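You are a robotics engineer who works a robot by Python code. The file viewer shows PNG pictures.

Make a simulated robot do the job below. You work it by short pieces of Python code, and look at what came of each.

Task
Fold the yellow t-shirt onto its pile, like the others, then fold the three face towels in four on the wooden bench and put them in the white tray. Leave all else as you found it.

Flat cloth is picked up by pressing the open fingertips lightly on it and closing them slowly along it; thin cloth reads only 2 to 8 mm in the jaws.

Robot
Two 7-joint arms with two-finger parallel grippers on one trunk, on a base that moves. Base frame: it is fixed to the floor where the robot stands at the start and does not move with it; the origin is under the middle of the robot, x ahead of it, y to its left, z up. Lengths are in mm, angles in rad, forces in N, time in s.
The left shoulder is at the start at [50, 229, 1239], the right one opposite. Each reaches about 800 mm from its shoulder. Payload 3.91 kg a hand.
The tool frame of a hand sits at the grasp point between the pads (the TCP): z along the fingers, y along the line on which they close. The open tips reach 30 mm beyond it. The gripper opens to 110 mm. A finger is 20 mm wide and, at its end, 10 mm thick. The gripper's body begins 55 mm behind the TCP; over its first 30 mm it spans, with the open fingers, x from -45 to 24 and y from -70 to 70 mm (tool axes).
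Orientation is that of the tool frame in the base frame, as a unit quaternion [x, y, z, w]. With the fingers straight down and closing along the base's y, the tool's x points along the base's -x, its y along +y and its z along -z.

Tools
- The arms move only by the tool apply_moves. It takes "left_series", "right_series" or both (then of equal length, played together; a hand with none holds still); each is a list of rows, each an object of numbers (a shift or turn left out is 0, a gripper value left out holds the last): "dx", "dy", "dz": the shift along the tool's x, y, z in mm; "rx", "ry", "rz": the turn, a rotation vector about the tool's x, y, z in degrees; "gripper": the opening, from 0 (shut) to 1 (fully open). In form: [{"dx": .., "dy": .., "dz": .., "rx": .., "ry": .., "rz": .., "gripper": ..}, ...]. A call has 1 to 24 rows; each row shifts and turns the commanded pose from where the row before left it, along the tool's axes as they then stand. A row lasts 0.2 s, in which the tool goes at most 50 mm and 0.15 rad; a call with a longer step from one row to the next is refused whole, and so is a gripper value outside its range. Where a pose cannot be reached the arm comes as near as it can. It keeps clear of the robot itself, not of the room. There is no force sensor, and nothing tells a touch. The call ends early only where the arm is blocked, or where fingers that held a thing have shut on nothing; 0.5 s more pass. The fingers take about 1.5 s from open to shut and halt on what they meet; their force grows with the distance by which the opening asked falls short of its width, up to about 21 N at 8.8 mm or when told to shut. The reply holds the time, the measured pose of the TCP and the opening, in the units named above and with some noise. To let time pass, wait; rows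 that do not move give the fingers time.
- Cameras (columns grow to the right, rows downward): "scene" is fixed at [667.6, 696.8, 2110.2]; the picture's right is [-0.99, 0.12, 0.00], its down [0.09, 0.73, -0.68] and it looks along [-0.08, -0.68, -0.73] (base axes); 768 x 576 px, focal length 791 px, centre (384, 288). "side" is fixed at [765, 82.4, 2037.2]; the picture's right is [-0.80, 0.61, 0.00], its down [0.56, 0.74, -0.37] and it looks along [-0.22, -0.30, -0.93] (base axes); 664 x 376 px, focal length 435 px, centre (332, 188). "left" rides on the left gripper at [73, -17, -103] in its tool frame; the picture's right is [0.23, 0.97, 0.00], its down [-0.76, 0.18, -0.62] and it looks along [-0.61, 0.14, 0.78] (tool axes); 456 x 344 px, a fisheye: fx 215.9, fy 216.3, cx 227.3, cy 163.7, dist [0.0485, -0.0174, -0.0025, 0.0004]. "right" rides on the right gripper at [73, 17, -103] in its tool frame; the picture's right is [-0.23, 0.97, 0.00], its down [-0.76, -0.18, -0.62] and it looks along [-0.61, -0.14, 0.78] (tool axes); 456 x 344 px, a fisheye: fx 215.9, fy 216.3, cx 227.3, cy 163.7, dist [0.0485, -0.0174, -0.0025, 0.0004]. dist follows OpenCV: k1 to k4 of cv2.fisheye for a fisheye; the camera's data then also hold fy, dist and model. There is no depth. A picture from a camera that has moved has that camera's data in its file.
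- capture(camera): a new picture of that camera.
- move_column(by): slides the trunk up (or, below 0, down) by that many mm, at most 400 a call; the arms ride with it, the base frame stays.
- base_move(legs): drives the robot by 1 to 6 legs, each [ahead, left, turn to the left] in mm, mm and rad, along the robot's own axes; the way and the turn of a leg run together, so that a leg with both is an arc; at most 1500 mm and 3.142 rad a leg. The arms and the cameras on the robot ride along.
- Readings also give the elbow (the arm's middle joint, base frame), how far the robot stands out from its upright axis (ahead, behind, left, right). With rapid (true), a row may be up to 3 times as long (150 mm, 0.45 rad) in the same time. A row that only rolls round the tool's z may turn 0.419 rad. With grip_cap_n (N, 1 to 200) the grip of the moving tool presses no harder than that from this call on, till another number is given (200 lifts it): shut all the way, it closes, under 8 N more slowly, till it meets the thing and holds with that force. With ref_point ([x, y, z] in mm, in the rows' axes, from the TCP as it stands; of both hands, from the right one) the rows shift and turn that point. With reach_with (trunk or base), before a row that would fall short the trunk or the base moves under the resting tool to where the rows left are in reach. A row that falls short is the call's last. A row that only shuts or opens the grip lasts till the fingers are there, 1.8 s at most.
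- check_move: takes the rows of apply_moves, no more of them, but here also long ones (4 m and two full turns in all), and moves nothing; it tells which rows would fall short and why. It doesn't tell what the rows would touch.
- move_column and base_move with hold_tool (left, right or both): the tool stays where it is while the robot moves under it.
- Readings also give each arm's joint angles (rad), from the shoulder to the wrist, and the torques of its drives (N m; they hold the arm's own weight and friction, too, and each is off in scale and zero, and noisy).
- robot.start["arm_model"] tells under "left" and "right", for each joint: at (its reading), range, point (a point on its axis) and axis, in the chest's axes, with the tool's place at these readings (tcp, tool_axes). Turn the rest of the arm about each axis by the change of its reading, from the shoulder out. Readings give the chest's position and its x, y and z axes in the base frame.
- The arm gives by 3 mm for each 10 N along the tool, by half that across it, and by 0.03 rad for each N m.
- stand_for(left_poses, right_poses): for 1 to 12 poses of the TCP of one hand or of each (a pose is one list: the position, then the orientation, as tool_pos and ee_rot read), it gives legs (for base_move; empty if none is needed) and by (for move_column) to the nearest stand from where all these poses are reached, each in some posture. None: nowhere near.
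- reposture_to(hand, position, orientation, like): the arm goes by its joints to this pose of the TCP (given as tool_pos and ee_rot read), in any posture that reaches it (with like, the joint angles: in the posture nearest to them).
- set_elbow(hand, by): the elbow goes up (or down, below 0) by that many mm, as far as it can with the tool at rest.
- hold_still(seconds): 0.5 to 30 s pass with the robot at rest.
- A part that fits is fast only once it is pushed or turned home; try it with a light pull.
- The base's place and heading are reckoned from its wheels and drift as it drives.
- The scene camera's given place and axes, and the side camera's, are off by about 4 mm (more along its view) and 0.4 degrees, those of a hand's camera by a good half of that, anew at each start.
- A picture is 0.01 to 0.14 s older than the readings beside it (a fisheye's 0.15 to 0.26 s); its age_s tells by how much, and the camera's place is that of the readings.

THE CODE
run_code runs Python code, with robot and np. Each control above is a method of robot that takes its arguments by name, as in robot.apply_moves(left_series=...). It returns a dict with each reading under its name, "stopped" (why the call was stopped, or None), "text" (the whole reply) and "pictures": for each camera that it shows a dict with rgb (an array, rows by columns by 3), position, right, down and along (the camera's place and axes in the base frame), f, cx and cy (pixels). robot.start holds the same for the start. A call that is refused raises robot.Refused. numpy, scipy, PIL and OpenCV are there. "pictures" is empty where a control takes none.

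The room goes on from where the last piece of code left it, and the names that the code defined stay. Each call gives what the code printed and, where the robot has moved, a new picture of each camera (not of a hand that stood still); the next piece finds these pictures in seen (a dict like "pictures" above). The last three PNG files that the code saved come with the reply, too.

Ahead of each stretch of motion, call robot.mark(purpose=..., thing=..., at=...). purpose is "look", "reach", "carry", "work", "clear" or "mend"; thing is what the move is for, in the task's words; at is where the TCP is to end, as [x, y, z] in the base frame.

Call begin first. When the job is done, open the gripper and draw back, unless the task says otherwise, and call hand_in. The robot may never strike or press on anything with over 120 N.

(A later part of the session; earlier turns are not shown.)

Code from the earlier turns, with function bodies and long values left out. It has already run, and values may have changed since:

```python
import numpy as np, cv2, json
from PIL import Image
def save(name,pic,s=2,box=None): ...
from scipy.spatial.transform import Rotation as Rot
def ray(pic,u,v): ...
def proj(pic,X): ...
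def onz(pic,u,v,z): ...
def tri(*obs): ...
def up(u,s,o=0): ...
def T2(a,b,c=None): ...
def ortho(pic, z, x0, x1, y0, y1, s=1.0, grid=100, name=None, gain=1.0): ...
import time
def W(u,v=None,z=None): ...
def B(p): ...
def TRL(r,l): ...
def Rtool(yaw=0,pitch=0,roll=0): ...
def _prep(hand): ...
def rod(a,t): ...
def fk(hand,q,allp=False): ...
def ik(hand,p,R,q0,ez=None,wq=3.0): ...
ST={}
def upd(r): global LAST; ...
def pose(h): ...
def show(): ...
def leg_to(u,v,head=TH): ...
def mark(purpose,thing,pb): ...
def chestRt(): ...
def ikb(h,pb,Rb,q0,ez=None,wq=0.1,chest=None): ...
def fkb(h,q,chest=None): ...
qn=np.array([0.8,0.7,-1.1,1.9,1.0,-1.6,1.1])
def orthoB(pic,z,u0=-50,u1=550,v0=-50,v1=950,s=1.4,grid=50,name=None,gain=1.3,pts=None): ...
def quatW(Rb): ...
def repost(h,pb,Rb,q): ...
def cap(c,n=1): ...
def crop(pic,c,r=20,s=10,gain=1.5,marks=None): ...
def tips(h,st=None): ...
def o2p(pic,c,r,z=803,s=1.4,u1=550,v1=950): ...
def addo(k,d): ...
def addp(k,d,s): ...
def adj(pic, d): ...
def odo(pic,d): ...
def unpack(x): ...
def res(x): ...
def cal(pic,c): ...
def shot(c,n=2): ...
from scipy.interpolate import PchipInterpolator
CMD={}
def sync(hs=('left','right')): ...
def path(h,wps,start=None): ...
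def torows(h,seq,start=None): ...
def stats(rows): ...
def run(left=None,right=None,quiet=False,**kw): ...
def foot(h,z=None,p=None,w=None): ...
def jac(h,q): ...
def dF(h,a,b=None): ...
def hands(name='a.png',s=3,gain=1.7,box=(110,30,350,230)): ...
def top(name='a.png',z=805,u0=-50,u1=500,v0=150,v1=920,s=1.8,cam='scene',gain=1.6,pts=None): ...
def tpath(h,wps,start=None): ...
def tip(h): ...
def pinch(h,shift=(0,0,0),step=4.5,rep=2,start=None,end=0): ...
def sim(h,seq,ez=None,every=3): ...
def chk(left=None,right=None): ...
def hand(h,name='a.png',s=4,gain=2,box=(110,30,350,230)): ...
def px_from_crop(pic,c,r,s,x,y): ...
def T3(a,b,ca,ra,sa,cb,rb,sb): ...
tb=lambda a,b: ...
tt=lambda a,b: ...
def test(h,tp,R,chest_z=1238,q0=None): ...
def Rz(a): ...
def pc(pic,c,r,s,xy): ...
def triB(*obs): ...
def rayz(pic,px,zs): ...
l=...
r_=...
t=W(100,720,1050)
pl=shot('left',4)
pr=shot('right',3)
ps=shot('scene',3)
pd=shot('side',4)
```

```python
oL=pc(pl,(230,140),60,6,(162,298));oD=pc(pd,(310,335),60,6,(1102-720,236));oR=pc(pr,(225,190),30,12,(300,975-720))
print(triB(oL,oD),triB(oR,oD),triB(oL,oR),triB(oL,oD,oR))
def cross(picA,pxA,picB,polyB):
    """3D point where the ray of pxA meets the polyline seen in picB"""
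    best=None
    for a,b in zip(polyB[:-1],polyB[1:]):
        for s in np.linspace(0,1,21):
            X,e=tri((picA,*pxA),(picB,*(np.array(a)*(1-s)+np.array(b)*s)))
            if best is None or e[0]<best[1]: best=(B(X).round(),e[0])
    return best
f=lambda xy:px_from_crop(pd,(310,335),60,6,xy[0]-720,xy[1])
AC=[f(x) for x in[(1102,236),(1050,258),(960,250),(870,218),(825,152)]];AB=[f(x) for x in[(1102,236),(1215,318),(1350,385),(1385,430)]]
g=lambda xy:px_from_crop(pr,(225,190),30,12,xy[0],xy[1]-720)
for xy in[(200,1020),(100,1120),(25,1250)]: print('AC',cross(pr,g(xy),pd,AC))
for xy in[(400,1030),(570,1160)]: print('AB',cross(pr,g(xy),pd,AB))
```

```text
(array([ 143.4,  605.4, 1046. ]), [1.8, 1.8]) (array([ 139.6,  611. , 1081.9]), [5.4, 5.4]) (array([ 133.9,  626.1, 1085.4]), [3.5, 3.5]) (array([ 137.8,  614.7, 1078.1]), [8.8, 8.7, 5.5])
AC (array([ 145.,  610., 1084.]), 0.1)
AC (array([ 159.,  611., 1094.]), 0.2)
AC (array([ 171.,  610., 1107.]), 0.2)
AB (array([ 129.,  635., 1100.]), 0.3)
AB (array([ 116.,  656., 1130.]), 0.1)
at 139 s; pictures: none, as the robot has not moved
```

```python
def Rzy(z,y):
    z=np.array(z,float);z/=np.linalg.norm(z);y=np.array(y,float);y-=z*(y@z);y/=np.linalg.norm(y);return np.stack([np.cross(y,z),y,z],1)
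Rg=Rzy((0.837,0.483,0.259),(0.421,0.794,-0.429));G=np.array([151,623,1105.])
r_=tpath('right',[(10,G-48*Rg[:,2],Rg,50)])
_=sim('right',r_+tpath('right',[(3,G,None,None)],r_[-1]))
chk(right=r_+tpath('right',[(3,G,None,None)],r_[-1]))
mark('reach','teal face towel',r_[-1][0])
run(right=r_)
pr2=shot('right',3);pd2=shot('side',3)
Image.fromarray(np.hstack([crop(pr2,(228,140),72,5,1.5,proj(pr2,W(np.array([[138,618,1082],G])))),crop(pd2,(310,320),60,6,1.3)])).save('a.png')
```

```text
right 2 [ 0.92  1.26 -1.44  2.29  2.29 -0.12 -1.57] 0.0 elb [-126.  101. 1173.] wr [  28.  347. 1095.]
right 5 [ 0.97  1.14 -1.69  2.46  2.29  0.54 -1.95] 0.0 elb [ -98.  117. 1154.] wr [ -34.  401. 1080.]
right 8 [ 0.79  0.85 -1.7   2.42  2.03  1.05 -2.25] 0.0 elb [ -63.  171. 1083.] wr [ -69.  469. 1048.]
right 11 [ 0.8   0.69 -1.65  2.3   2.03  1.14 -2.34] 0.0 elb [ -38.  209. 1062.] wr [ -46.  509. 1044.]
right 12 [ 0.83  0.66 -1.63  2.27  2.07  1.13 -2.35] 0.0 elb [ -29.  217. 1063.] wr [ -33.  517. 1048.]
right 13 (np.float64(16.0), np.float64(0.144))
every row is in reach
right at [  85.9  585.9 1084.4] err [ 0.2  0.6 -0.4] rot [ 0.001 -0.002 -0.006] open 50.2 elb [ -30.  201. 1079.] q [ 0.88  0.72 -1.84  2.35  1.95  1.28 -2.29] tq [6.94, 0.88, 3.52, 4.49, -0.82, 0.13, 0.07]
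t 141.0 chest [-268.  619. 1239.]
at 141 s; pictures: scene, right, side, a.png
```

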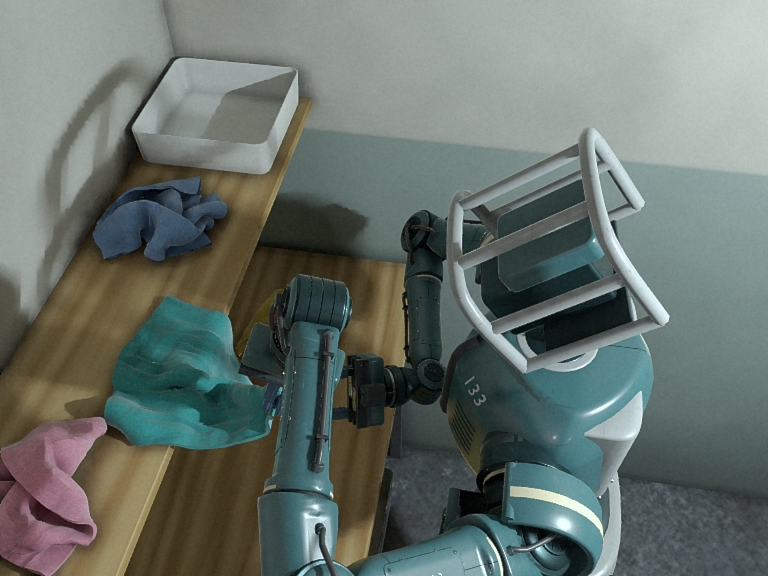

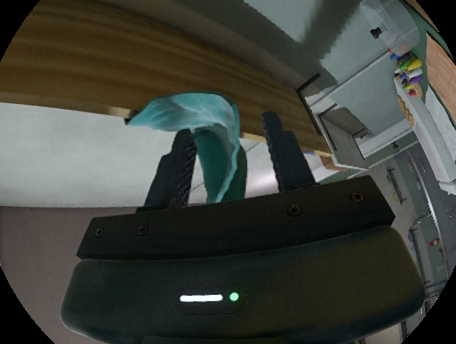

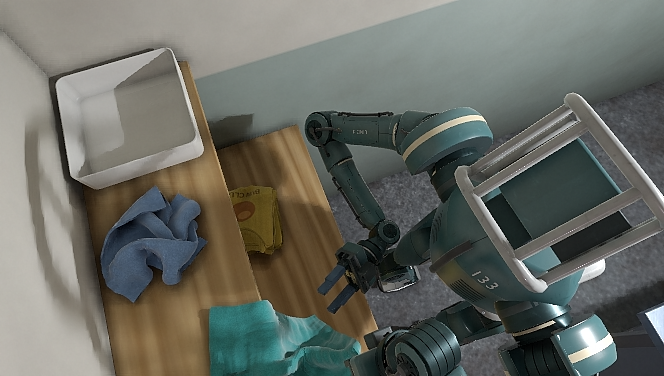

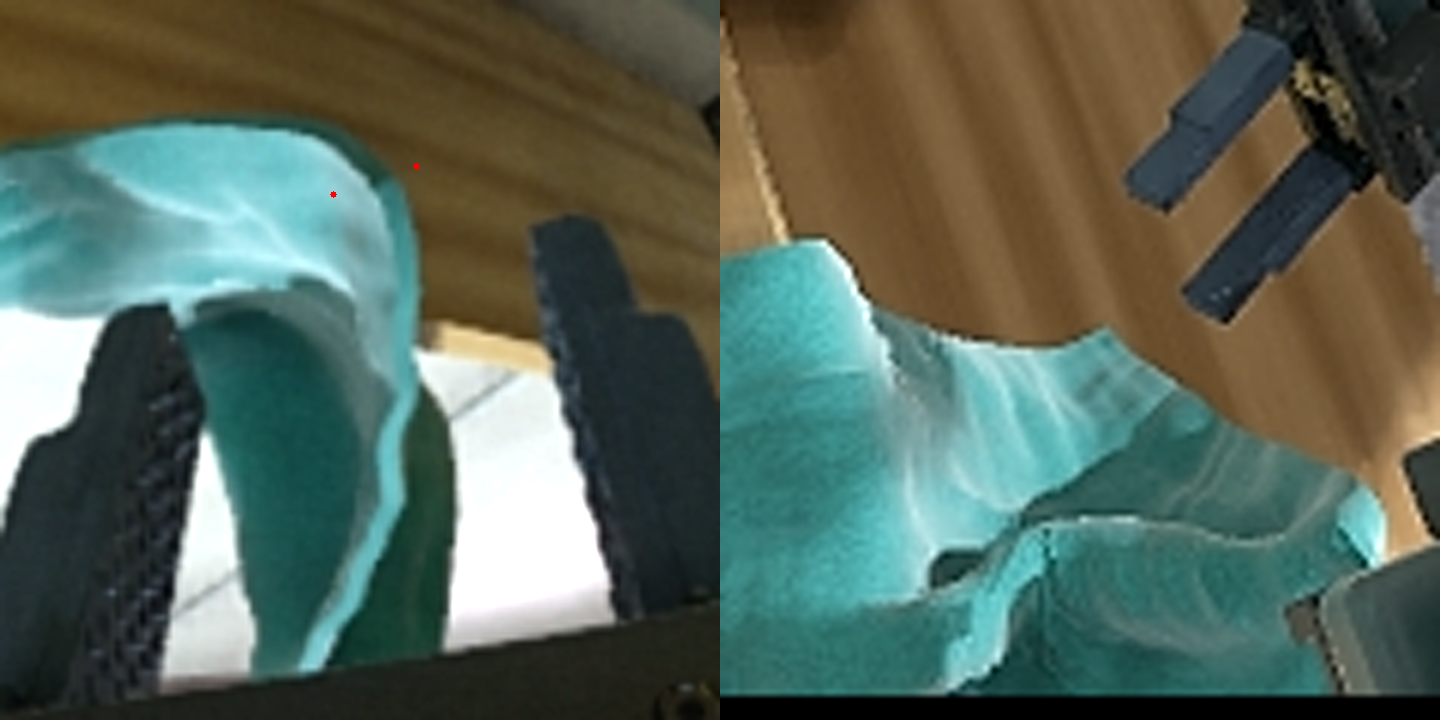

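```python
oR2=pc(pr2,(228,140),72,5,(390,185))
print(triB(oR,oR2),triB(oR2,oD),triB(oR,oR2,oD))
A_=triB(oR,oR2,oD)[0]
p,R=pose('right');tp=p+30*R[:,2]
print('A in tool',R.T@(A_-tp),'G',R.T@(G-tp))
g2=lambda xy:px_from_crop(pr2,(228,140),72,5,*xy)
for xy in[(408,280),(405,390),(390,500)]:
    X,e=cross(pr2,g2(xy),pd,AB);print('AB',X,e,R.T@(X-tp))
for xy in[(320,125),(200,115)]:
    X,e=cross(pr2,g2(xy),pd,AC);print('AC',X,e,R.T@(X-tp))
```

```text
(array([ 133.9,  612.3, 1082.8]), [0.9, 0.9]) (array([ 141.4,  613.9, 1087.9]), [4.8, 4.8]) (array([ 138.4,  613.1, 1084.2]), [4.2, 3.4, 7.1])
A in tool [11.47  10.835 26.954] G [-0.211 -0.274 47.68 ]
AB [ 132.  631. 1102.] 0.1 [-13.333   9.493  34.78 ]
AB [ 123.  646. 1123.] 0.2 [-39.658   4.198  39.874]
AB [ 113.  661. 1149.] 0.3 [-69.483  -4.776  45.434]
AC [ 154.  611. 1093.] 0.1 [15.773  0.839 41.334]
AC [ 176.  608. 1118.] 0.2 [ 14.385 -22.862  64.879]
at 141 s; pictures: none, as the robot has not moved
```

```python
G2=G+Rg@np.array([-2,3,0.])
r_=tpath('right',[(3,G2,None,44),(4,G2+Rg@[0,0,4.5],None,0),(3,None,None,None)])
mark('reach','teal face towel',r_[-1][0])
run(right=r_);hand('right',gain=1.5)
```

```text
right at [ 128.9  614.8 1095.9] err [ 0.7  1.  -1.4] rot [-0.001  0.001 -0.006] open 2.9 elb [  -3.  227. 1085.] q [ 0.96  0.62 -1.76  2.25  2.1   1.23 -2.29] tq [8.83, 1.08, 4.12, 4.15, -0.87, 0.18, 0.03]
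t 143.6 chest [-268.  619. 1239.]
at 144 s; pictures: scene, right, side, a.png
```

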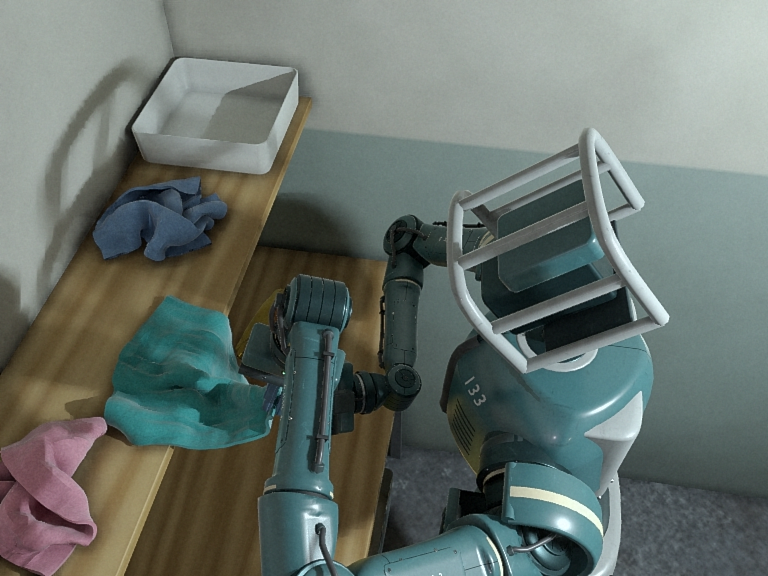

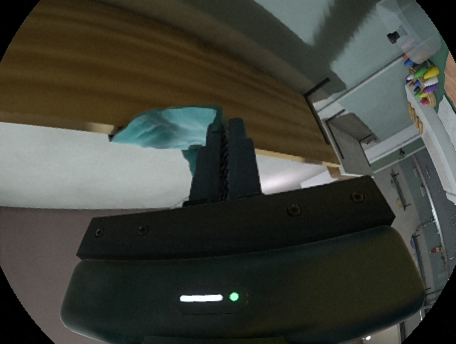

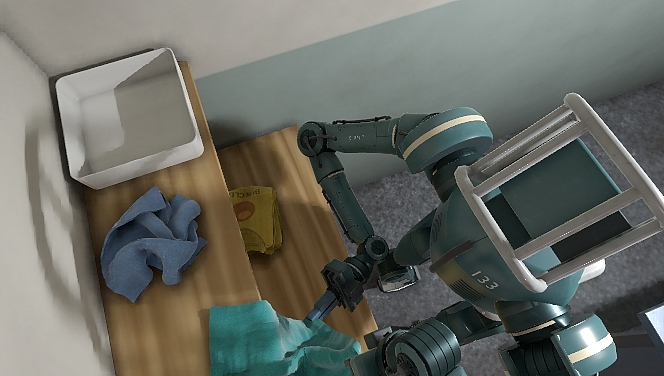

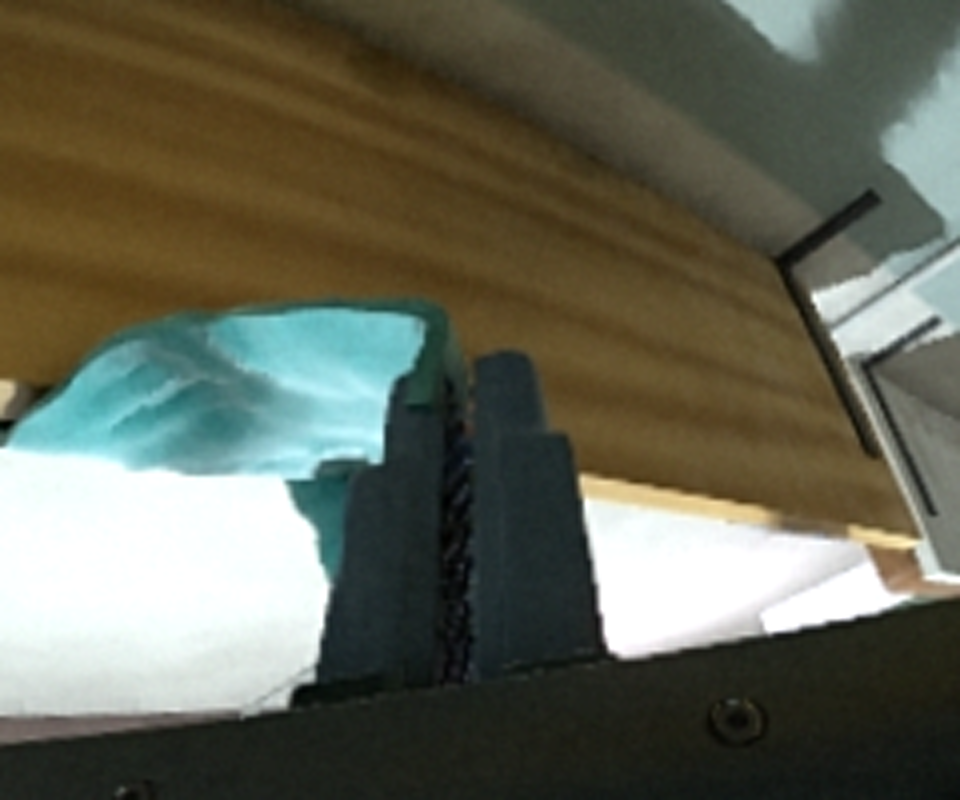

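```python
def jpath(h,q1,n,q0=None):
    q0=np.array(ST[h+'_joint angles']) if q0 is None else q0
    return [fkb(h,q0+(q1-q0)*i/n)[:2] for i in range(n+1)]
R1=Rtool(90,14)
q1,e,er=ikb('right',np.array([70,510,1010.])-30*R1[:,2],R1,qn+[0,0,0,0,0,0,-1.6],ez=1150);print(q1,e)
J=jpath('right',q1,18)
print([ (p+30*R[:,2]).round().tolist() for p,R in J[::2]])
print([R[:,2].round(2).tolist() for p,R in J[::2]])
t0=CMD['right'][0]+30*CMD['right'][1][:,2]
tp=PchipInterpolator([0,9,18],[t0,(125,565,1070),(70,510,1010)])
r_=[]
for i in range(1,19):
    R=J[i][1]@Rot.from_rotvec((1-i/18)*Rot.from_matrix(J[0][1].T@CMD['right'][1]).as_rotvec()).as_matrix()
    r_.append([tp(i)-30*R[:,2],R,0])
l=tpath('left',[(9,(95,755,1160),Rtool(-90,16),None),(9,(70,752,1010),Rtool(-90,14),None)])
print([round(np.linalg.norm(a[0]+30*a[1][:,2]-b[0]-30*b[1][:,2])) for a,b in zip(l,r_)])
_=sim('right',r_,every=2)
chk(l,r_)
```

```text
[ 1.197  0.65  -1.271  2.383  1.159 -1.845  0.032] 4.161841016545088e-05
[[154.0, 629.0, 1103.0], [114.0, 684.0, 1137.0], [62.0, 722.0, 1151.0], [9.0, 741.0, 1143.0], [-30.0, 741.0, 1114.0], [-48.0, 723.0, 1074.0], [-41.0, 688.0, 1032.0], [-12.0, 638.0, 1003.0], [29.0, 578.0, 994.0], [70.0, 510.0, 1010.0]]
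[[0.84, 0.48, 0.26], [0.61, 0.72, 0.33], [0.33, 0.89, 0.3], [0.05, 0.98, 0.18], [-0.16, 0.99, -0.04], [-0.26, 0.91, -0.32], [-0.25, 0.76, -0.6], [-0.13, 0.55, -0.82], [0.05, 0.29, -0.96], [0.24, 0.0, -0.97]]
[202, 203, 204, 205, 206, 207, 209, 211, 212, 214, 216, 219, 222, 226, 229, 233, 237, 242]
right 1 [ 1.1   0.83 -1.87  2.17  1.69  0.89 -1.6 ] 0.0 elb [ -22.  174. 1132.] wr [  16.  454. 1027.]
right 3 [ 1.35  0.88 -2.08  2.01  1.19  0.84 -0.85] 0.0 elb [ -14.  162. 1184.] wr [  73.  402. 1025.]
right 5 [ 1.62  0.83 -2.31  1.87  0.85  0.95 -0.33] 0.0 elb [   4.  172. 1236.] wr [ 126.  369. 1045.]
right 7 [ 1.85  0.73 -2.5   1.79  0.63  1.02  0.  ] 0.0 elb [  17.  193. 1290.] wr [ 165.  355. 1084.]
right 9 [ 2.01  0.7  -2.55  1.8   0.35  0.94  0.37] 0.0 elb [  11.  200. 1327.] wr [ 179.  358. 1135.]
right 11 [ 2.16  0.69 -2.55  1.9   0.    0.79  0.83] 0.0 elb [  -3.  202. 1361.] wr [ 165.  378. 1185.]
right 13 [ 2.3   0.65 -2.55  2.07 -0.46  0.61  1.47] 0.0 elb [ -16.  213. 1396.] wr [ 127.  412. 1221.]
right 15 [ 2.42  0.49 -2.55  2.26 -1.06  0.52  2.41] 0.0 elb [ -20.  253. 1436.] wr [  73.  457. 1236.]
right 17 [ 2.59  0.11 -2.55  2.29 -1.09  0.53  2.98] 23.4 elb [ -40.  368. 1493.] wr [  39.  521. 1247.]
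left 18 (np.float64(19.3), np.float64(0.004))
right 18 (np.float64(13.1), np.float64(0.225))
every row is in reach
at 144 s; pictures: scene, side
```

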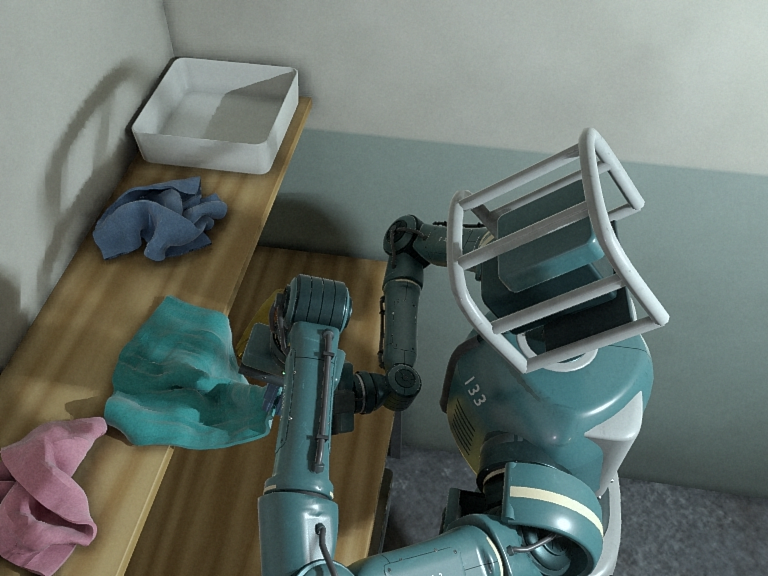

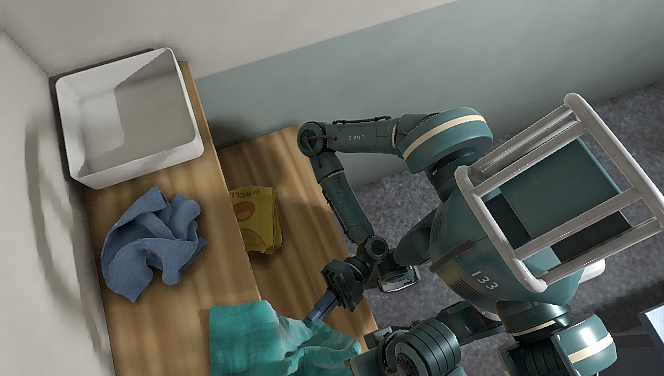

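```python
def simq(h,seq,q=None):
    q=np.array(ST[h+'_joint angles']) if q is None else q;out=[q];em=0
    for p,R,g in seq:
        q,e,er=ikb(h,p,R,q,wq=1.0);out.append(q);em=max(em,e)
    out=np.array(out);d=np.abs(np.diff(out,axis=0))
    return out,round(em,1),d.max().round(2),d.sum().round(1)
cands={}
for nm,Rm,pm in [('direct',None,None),('a',Rtool(90,0,70),(115,540,1040)),('b',Rtool(90,20,65),(120,550,1050)),('c',Rtool(90,35,60),(125,555,1055)),('d',Rtool(90,20,80),(120,560,1060)),('e',Rtool(90,45,70),(125,560,1060))]:
    wp=[(18,(70,510,1010),R1,None)] if Rm is None else [(9,pm,Rm,None),(9,(70,510,1010),R1,None)]
    s=tpath('right',wp);o,em,dm,ds=simq('right',s);cands[nm]=s
    print(nm,stats(torows('right',s)),em,dm,ds,o[-1].round(2),'min|q6|',np.abs(o[:,5]).min().round(2))
```

```text
direct (np.float64(9.0), np.float64(0.091)) 134.1 0.3 5.1 [ 0.52  0.52 -1.66  2.49  2.84  1.99 -2.98] min|q6| 1.21
a (np.float64(16.7), np.float64(0.16)) 0.0 0.27 11.0 [ 2.2   0.48 -2.24  2.38  1.46 -1.    0.25] min|q6| 0.01
b (np.float64(13.1), np.float64(0.128)) 34.1 1.63 12.2 [ 2.14  0.51 -2.19  2.38  1.44 -1.06  0.25] min|q6| 0.0
c (np.float64(11.1), np.float64(0.123)) 136.6 0.31 7.2 [ 1.49  0.92 -2.55  2.49  2.84  1.08 -2.44] min|q6| 0.51
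d (np.float64(10.8), np.float64(0.156)) 0.0 0.83 11.7 [ 1.75  0.66 -1.81  2.38  1.33 -1.42  0.17] min|q6| 0.0
e (np.float64(9.7), np.float64(0.147)) 136.6 0.77 7.7 [ 1.49  0.92 -2.55  2.49  2.84  1.08 -2.44] min|q6| 0.65
at 144 s; pictures: none, as the robot has not moved
```

```python
r_=tpath('right',[(3,(128,590,1085),Rg@Rot.from_rotvec(0.2*Rot.from_matrix(Rg.T@Rtool(90,0,70)).as_rotvec()).as_matrix(),None),(8,(103,520,1012),Rtool(90,0,70),None),(2,(100,515,1010),Rtool(90,2,58),None)])
l=tpath('left',[(13,(95,755,1025),Rtool(-90,14),None)])
print([round(np.linalg.norm(a[0]+30*a[1][:,2]-b[0]-30*b[1][:,2])) for a,b in zip(l,r_)])
o,em,dm,ds=simq('right',r_);print(o[-1],em,dm)
chk(l,r_)
mark('carry','teal face towel',r_[-1][0])
run(l,r_)
```

```text
[199, 199, 200, 203, 208, 215, 221, 228, 233, 236, 238, 239, 241]
[ 1.182  1.218 -1.524  2.113  2.193 -0.663 -1.162] 0.0 0.25
left 13 (np.float64(18.5), np.float64(0.005))
right 13 (np.float64(18.4), np.float64(0.144))
every row is in reach
left at [  87.2  754.  1054.2] err [-0.5 -1.   0.1] rot [-0.002  0.001  0.003] open 4.3 elb [  13. 1049. 1292.] q [ 1.82  0.76 -1.83  2.34  1.4  -1.38  0.02] tq [9.46, -0.53, 4.97, -0.75, -0.16, -0.65, 0.08]
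right at [  99.4  491.2 1025. ] err [ 0.4  1.6 -0.9] rot [-0.001  0.005 -0.005] open 2.9 elb [-105.  108. 1173.] q [ 1.01  1.2  -1.33  2.11  2.11 -0.71 -1.09] tq [8.51, 4.69, 5.01, 1.15, 0.3, 0.2, 0.01]
t 146.7 chest [-268.  619. 1238.]
at 147 s; pictures: scene, right, left, side
```

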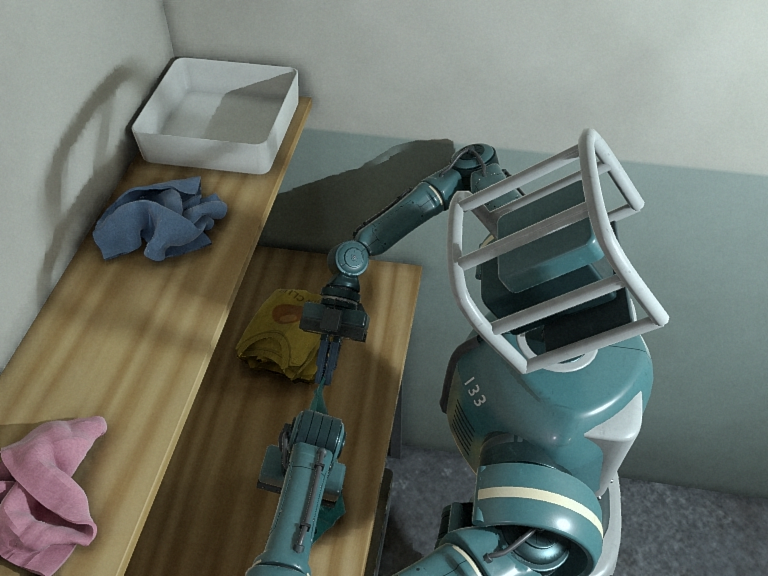

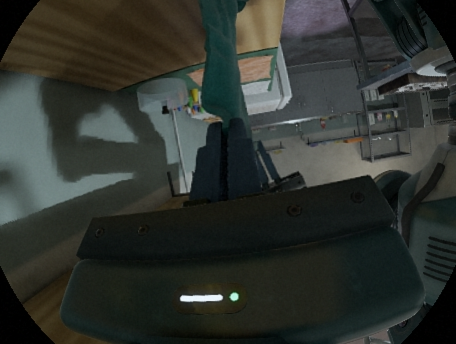

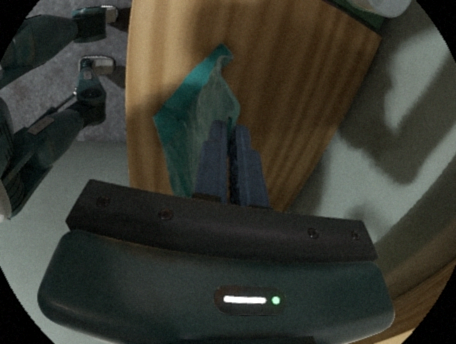

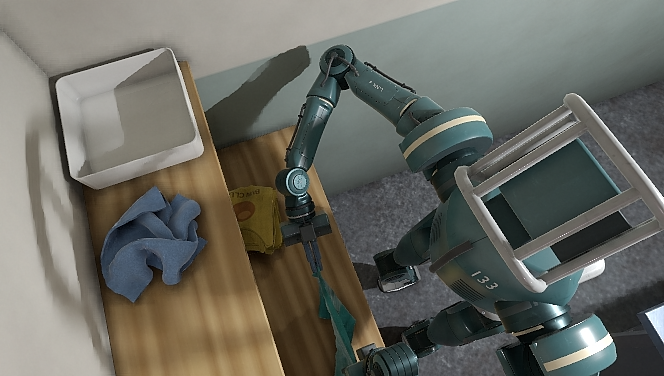

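```python
pl=shot('left',3);pr=shot('right',3);ps=shot('scene',3);pd=shot('side',3)
Image.fromarray(np.vstack([np.hstack([crop(pl,(205,120),90,4,1.8),crop(pr,(225,90),90,4,2.2)]),np.hstack([crop(pd,(335,315),60,6,1.5),crop(ps,(320,460),90,4,2)])])).save('a.png')
```

```text
at 148 s; pictures: a.png
```

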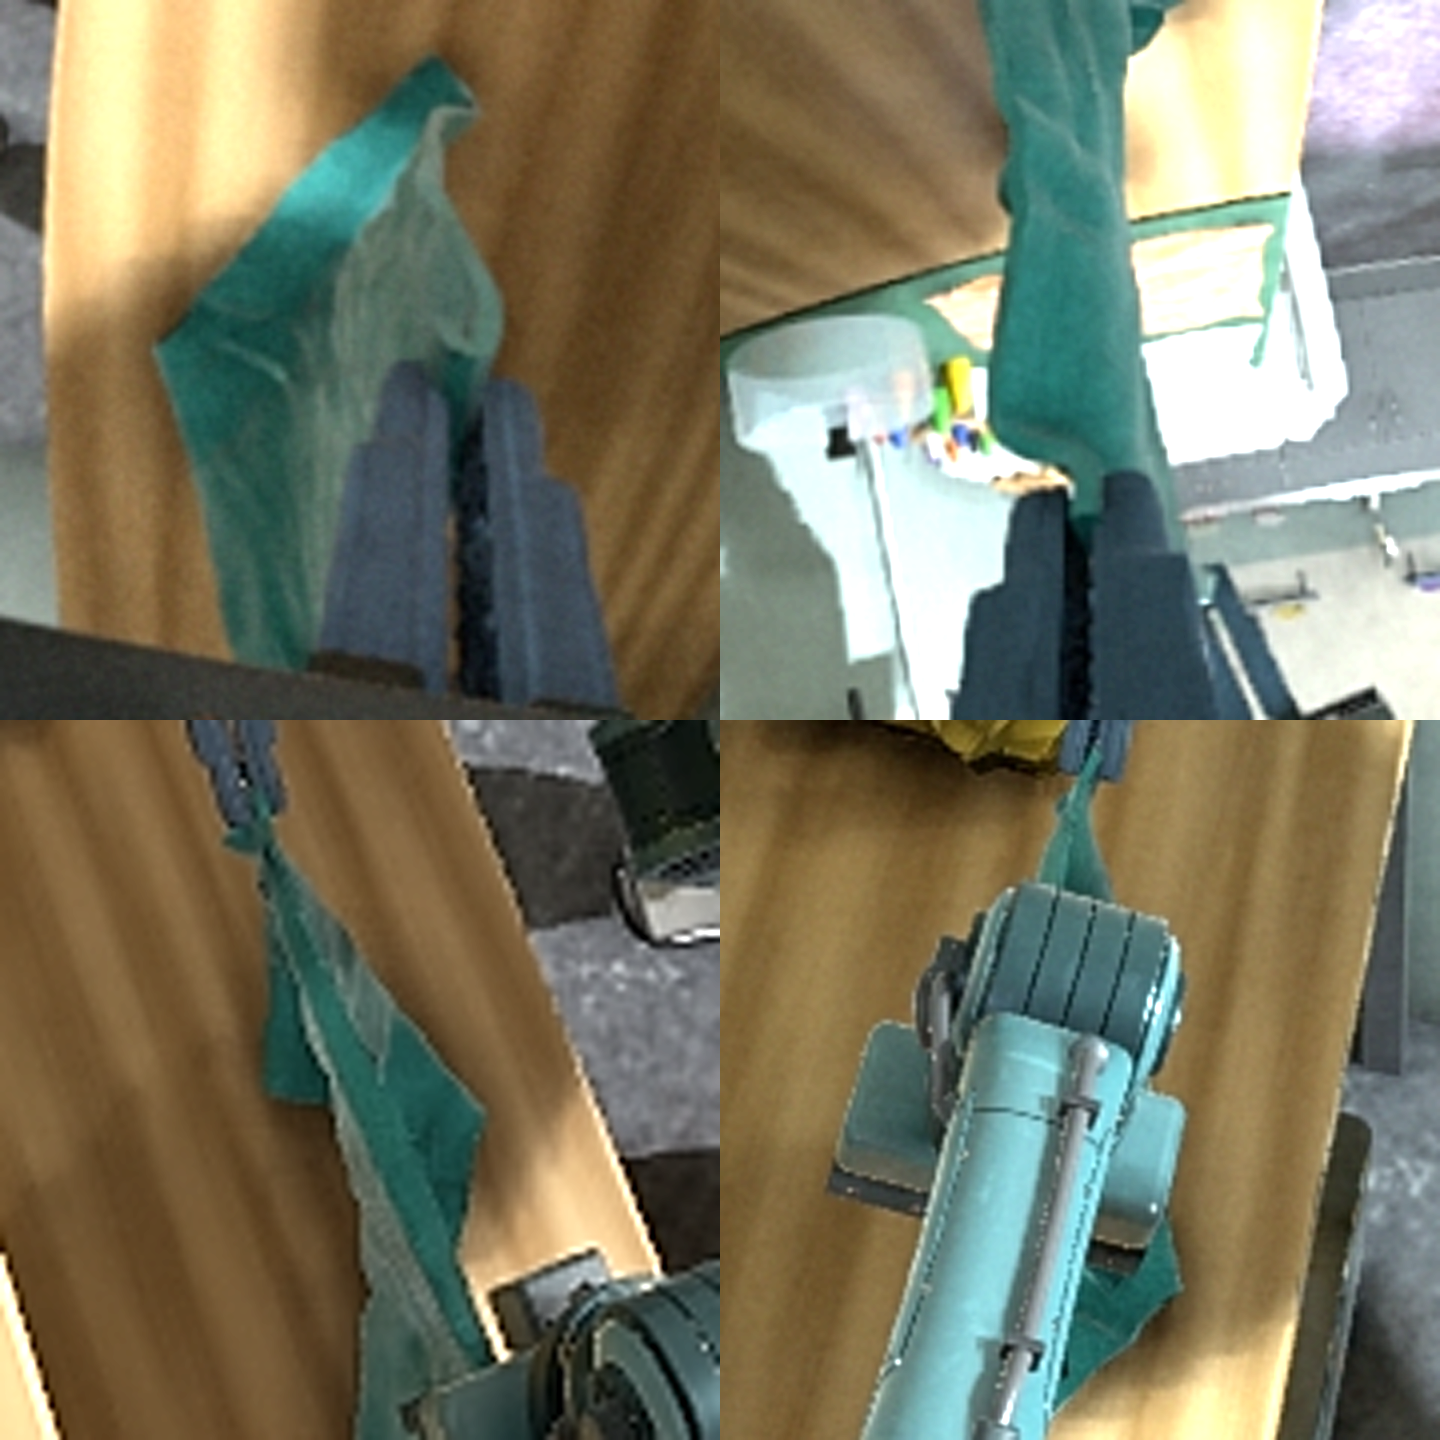

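```python
r_=tpath('right',[(9,(100,506,1128),Rtool(90,16,14),None)])
l=tpath('left',[(9,(100,752,1128),Rtool(-90,16,-8),None)])
o,em,dm,ds=simq('right',r_);print(o[-1],em,dm)
chk(l,r_)
mark('carry','teal face towel',r_[-1][0])
run(l,r_)
time.sleep(2)
pl=shot('left',3);pr=shot('right',3);ps=shot('scene',3);pd=shot('side',3)
Image.fromarray(np.vstack([np.hstack([crop(pl,(215,120),90,4,1.8),crop(pr,(235,120),90,4,2.2)]),np.hstack([crop(pd,(335,315),60,6,1.5),crop(ps,(320,460),90,4,2)])])).save('a.png')
```

```text
[ 1.693  0.878 -1.318  2.316  1.611 -1.502 -0.073] 0.0 0.18
left 9 (np.float64(11.4), np.float64(0.016))
right 9 (np.float64(15.2), np.float64(0.089))
every row is in reach
left at [  91.5  756.1 1157.2] err [-0.3  0.1  0.6] rot [0.004 0.003 0.001] open 4.3 elb [ -23. 1074. 1325.] q [ 2.    0.88 -1.63  2.3   1.7  -1.42 -0.11] tq [8.76, -1.71, 5.13, -2.28, -0.35, -0.09, 0.08]
right at [  91.8  500.7 1155.3] err [ 0.1  1.7 -0.7] rot [-0.003  0.    -0.004] open 2.9 elb [  -5.  166. 1270.] q [ 1.7   0.87 -1.33  2.31  1.61 -1.5  -0.06] tq [9.6, 0.33, 4.56, -1.7, -0.2, -0.15, -0.03]
t 150.5 chest [-268.  620. 1237.]
at 154 s; pictures: scene, right, left, side, a.png
```

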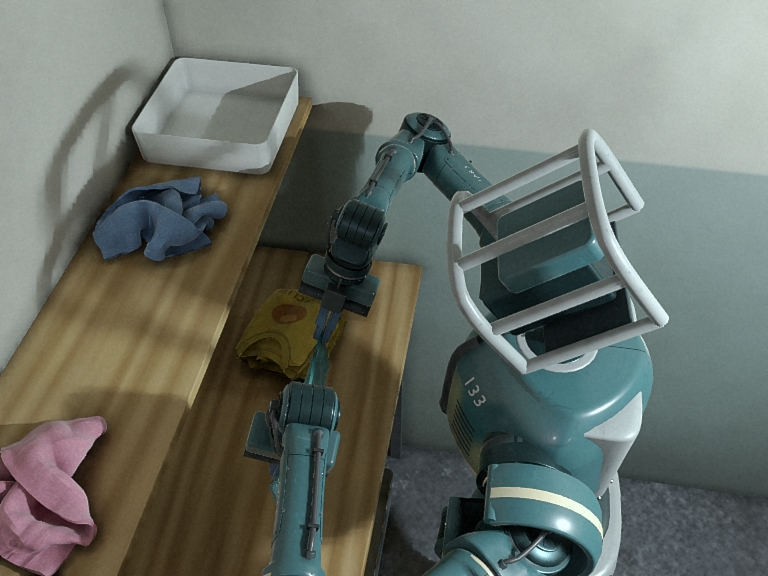

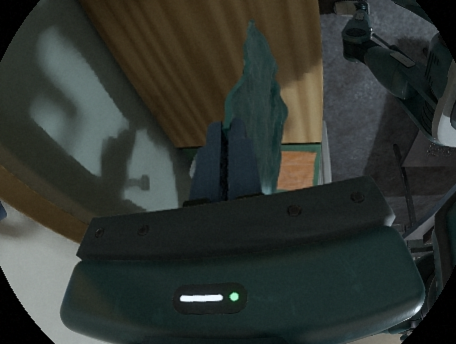

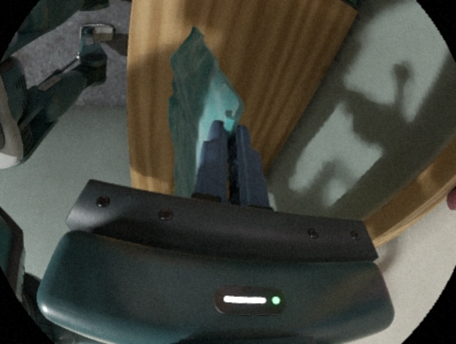

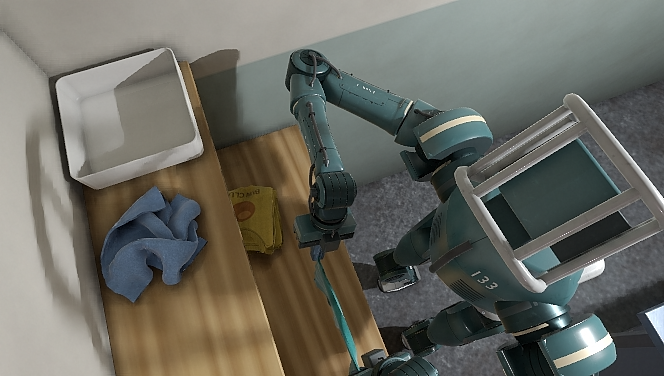

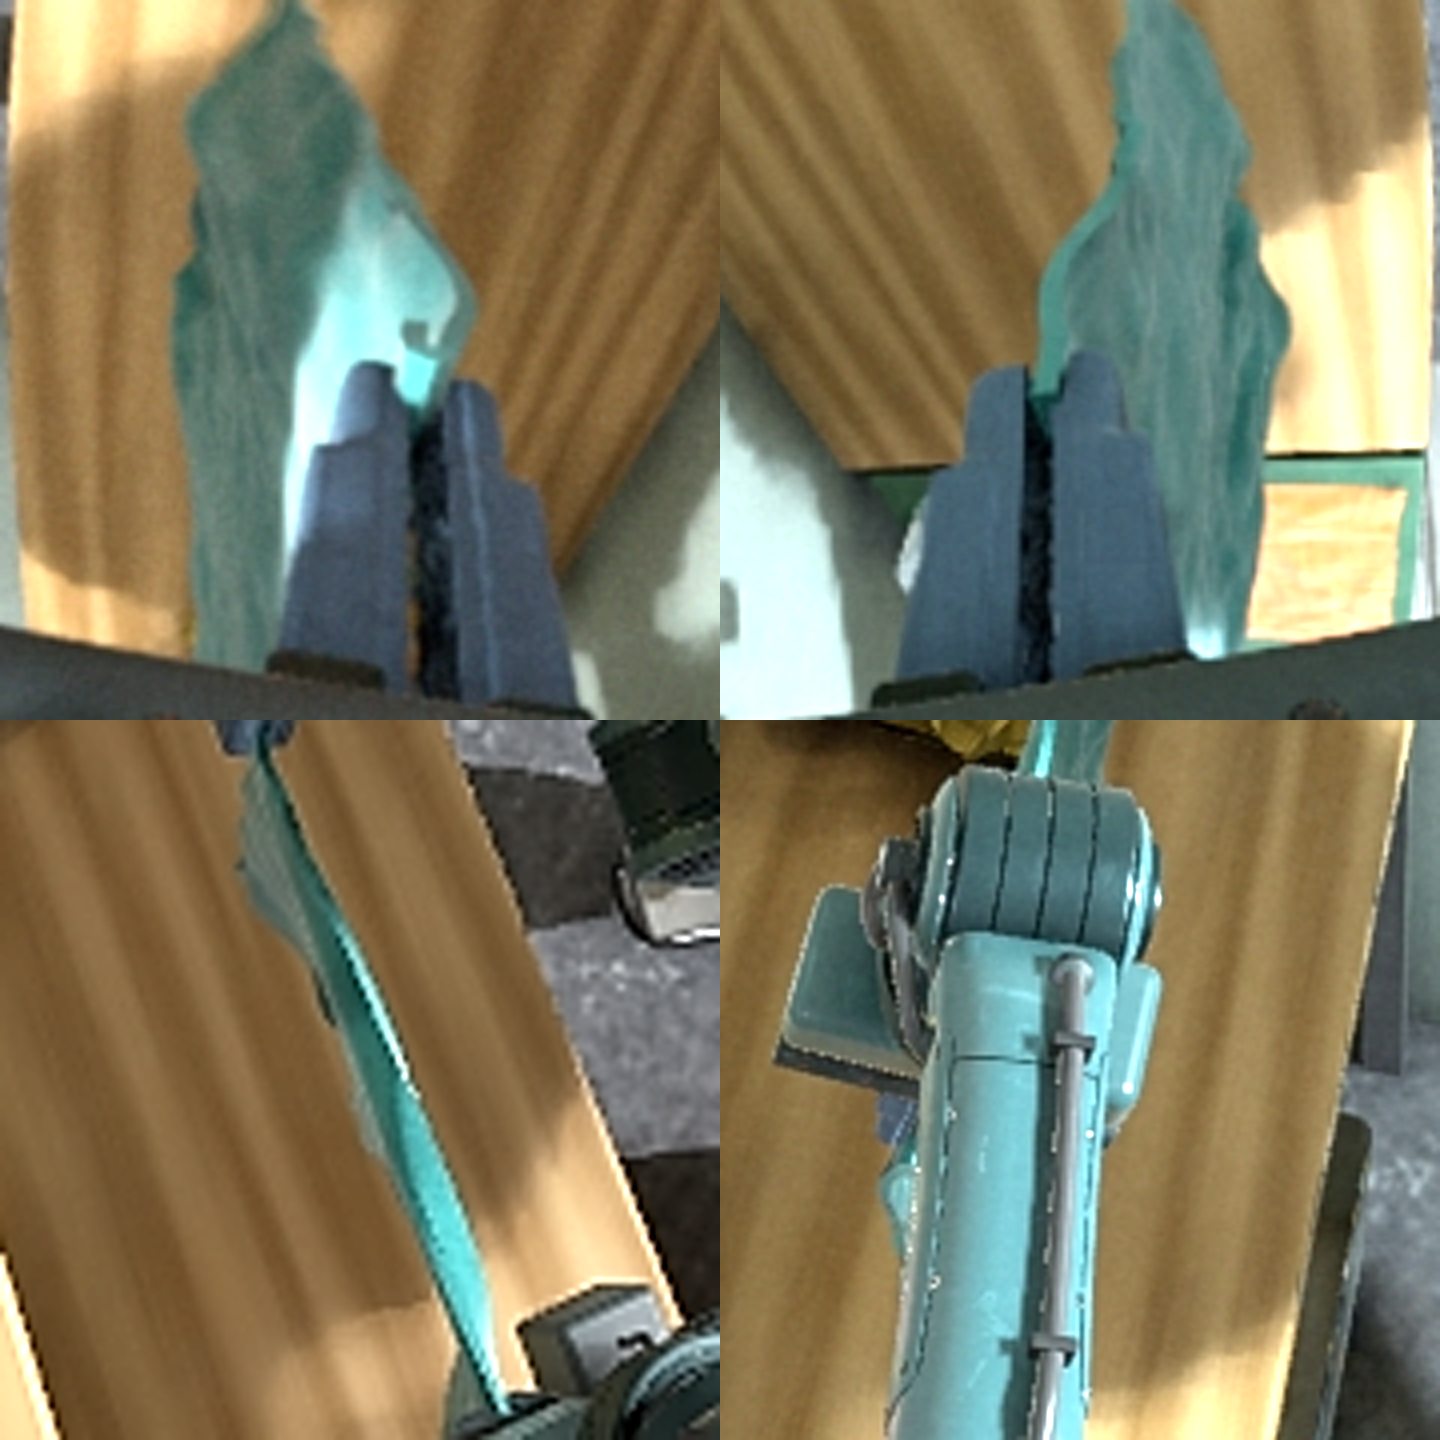

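```python
def lowcorner(pic,box,hue=None):
    im=pic['rgb'].astype(float);x0,y0,x1,y1=box
    m=(im[...,0]<im[...,1]*0.92)[y0:y1,x0:x1];m=cv2.morphologyEx(m.astype(np.uint8),cv2.MORPH_OPEN,np.ones((2,2)))
    ys,xs=np.nonzero(m);k=ys==ys.min();return xs[k].mean()+x0,ys.min()+y0
a=lowcorner(pl,(160,5,260,120));b=lowcorner(pr,(210,5,300,120));print(a,b)
print(rayz(pl,a,(810,830,850,870)),rayz(pr,b,(810,830,850,870)))
print(B(pl['position']),B(pr['position']))
Image.fromarray(np.hstack([crop(pl,(200,70),70,5,1.6),crop(pr,(250,70),70,5,2)])).save('a.png')
Image.fromarray(crop(ps,(315,400),90,5,2)).save('b.png')
```

```text
(np.float64(198.0), np.int64(31)) (np.float64(252.0), np.int64(21))
[[121.0, 741.0, 810.0], [118.0, 745.0, 830.0], [115.0, 750.0, 850.0], [111.0, 755.0, 870.0]] [[120.0, 530.0, 810.0], [116.0, 524.0, 830.0], [113.0, 518.0, 850.0], [109.0, 512.0, 870.0]]
[  47.972  840.792 1242.103] [  45.379  405.694 1227.848]
at 154 s; pictures: a.png, b.png
```

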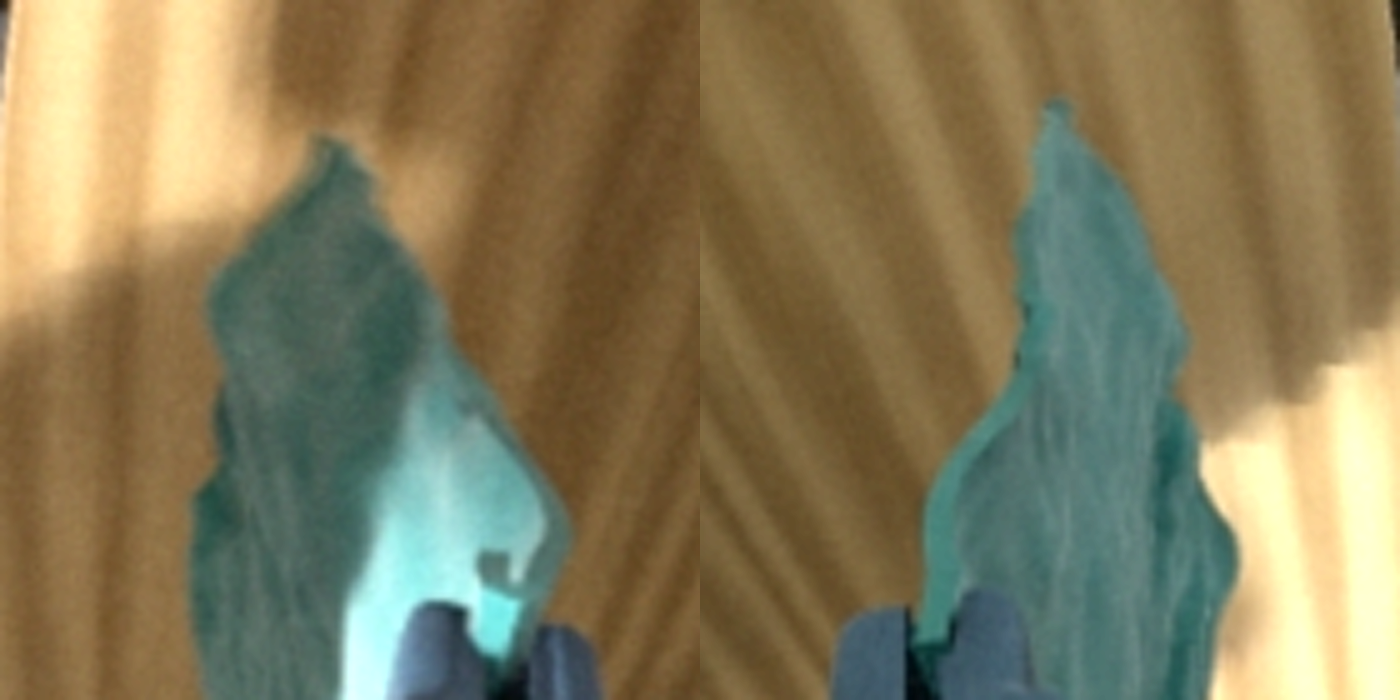

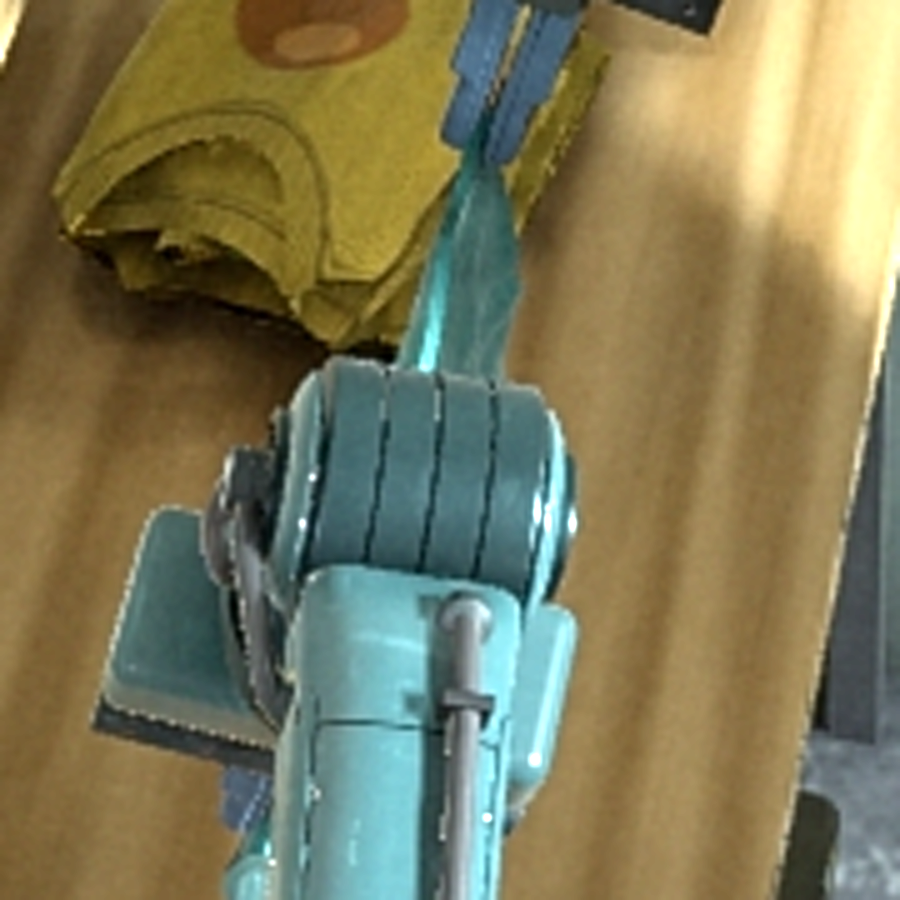

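```python
def both(wps,vl,vr,rl=-8,rr=10):
    l=tpath('left',[(n,(u,vl,z),Rtool(-90,p,rl),None) for n,u,z,p in wps])
    r=tpath('right',[(n,(u,vr,z),Rtool(90,p,rr),None) for n,u,z,p in wps])
    return l,r
l,r_=both([(4,68,1088,9),(3,88,1054,13),(3,138,1034,22),(4,198,990,32),(3,226,945,38)],754,504)
o,em,dm,ds=simq('right',r_);print(o[-1],em,dm)
chk(l,r_)
mark('work','teal face towel',r_[-1][0])
run(l,r_)
def quad(z=805,u0=0,u1=320,v0=430,v1=830,s=1.75,name='a.png',pts=None,gains=(1.8,1.4,1.8,2.2)):
    global ps,pd,pl,pr
    ps=shot('scene',2);pd=shot('side',2);pl=shot('left',2);pr=shot('right',2)
    ims=[orthoB(p,z,u0,u1,v0,v1,s,gain=g,pts=pts) for p,g in zip((ps,pd,pl,pr),gains)]
    Image.fromarray(np.vstack([np.hstack(ims[:2]),np.hstack(ims[2:])])).save(name)
quad()
```

```text
[ 1.299  0.77  -1.689  2.089  0.574 -1.173  0.044] 0.0 0.09
left 17 (np.float64(18.6), np.float64(0.052))
right 17 (np.float64(18.6), np.float64(0.052))
every row is in reach
left at [206.1 755.4 968.1] err [-1.5 -1.9 -0.3] rot [ 0.     0.009 -0.003] open 4.3 elb [  17. 1050. 1220.] q [ 1.52  0.76 -1.94  2.1   0.61 -1.08  0.15] tq [11.21, 2.31, 5.0, -0.15, -0.66, -1.15, 0.1]
right at [206.5 503.4 967.7] err [-1.   3.5 -0.6] rot [0.006 0.002 0.007] open 2.9 elb [  12.  192. 1174.] q [ 1.3   0.76 -1.7   2.09  0.57 -1.16  0.05] tq [11.02, 3.89, 4.49, 0.43, -0.63, -1.04, 0.05]
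t 158.1 chest [-268.  619. 1239.]
at 158 s; pictures: scene, right, left, side, a.png
```

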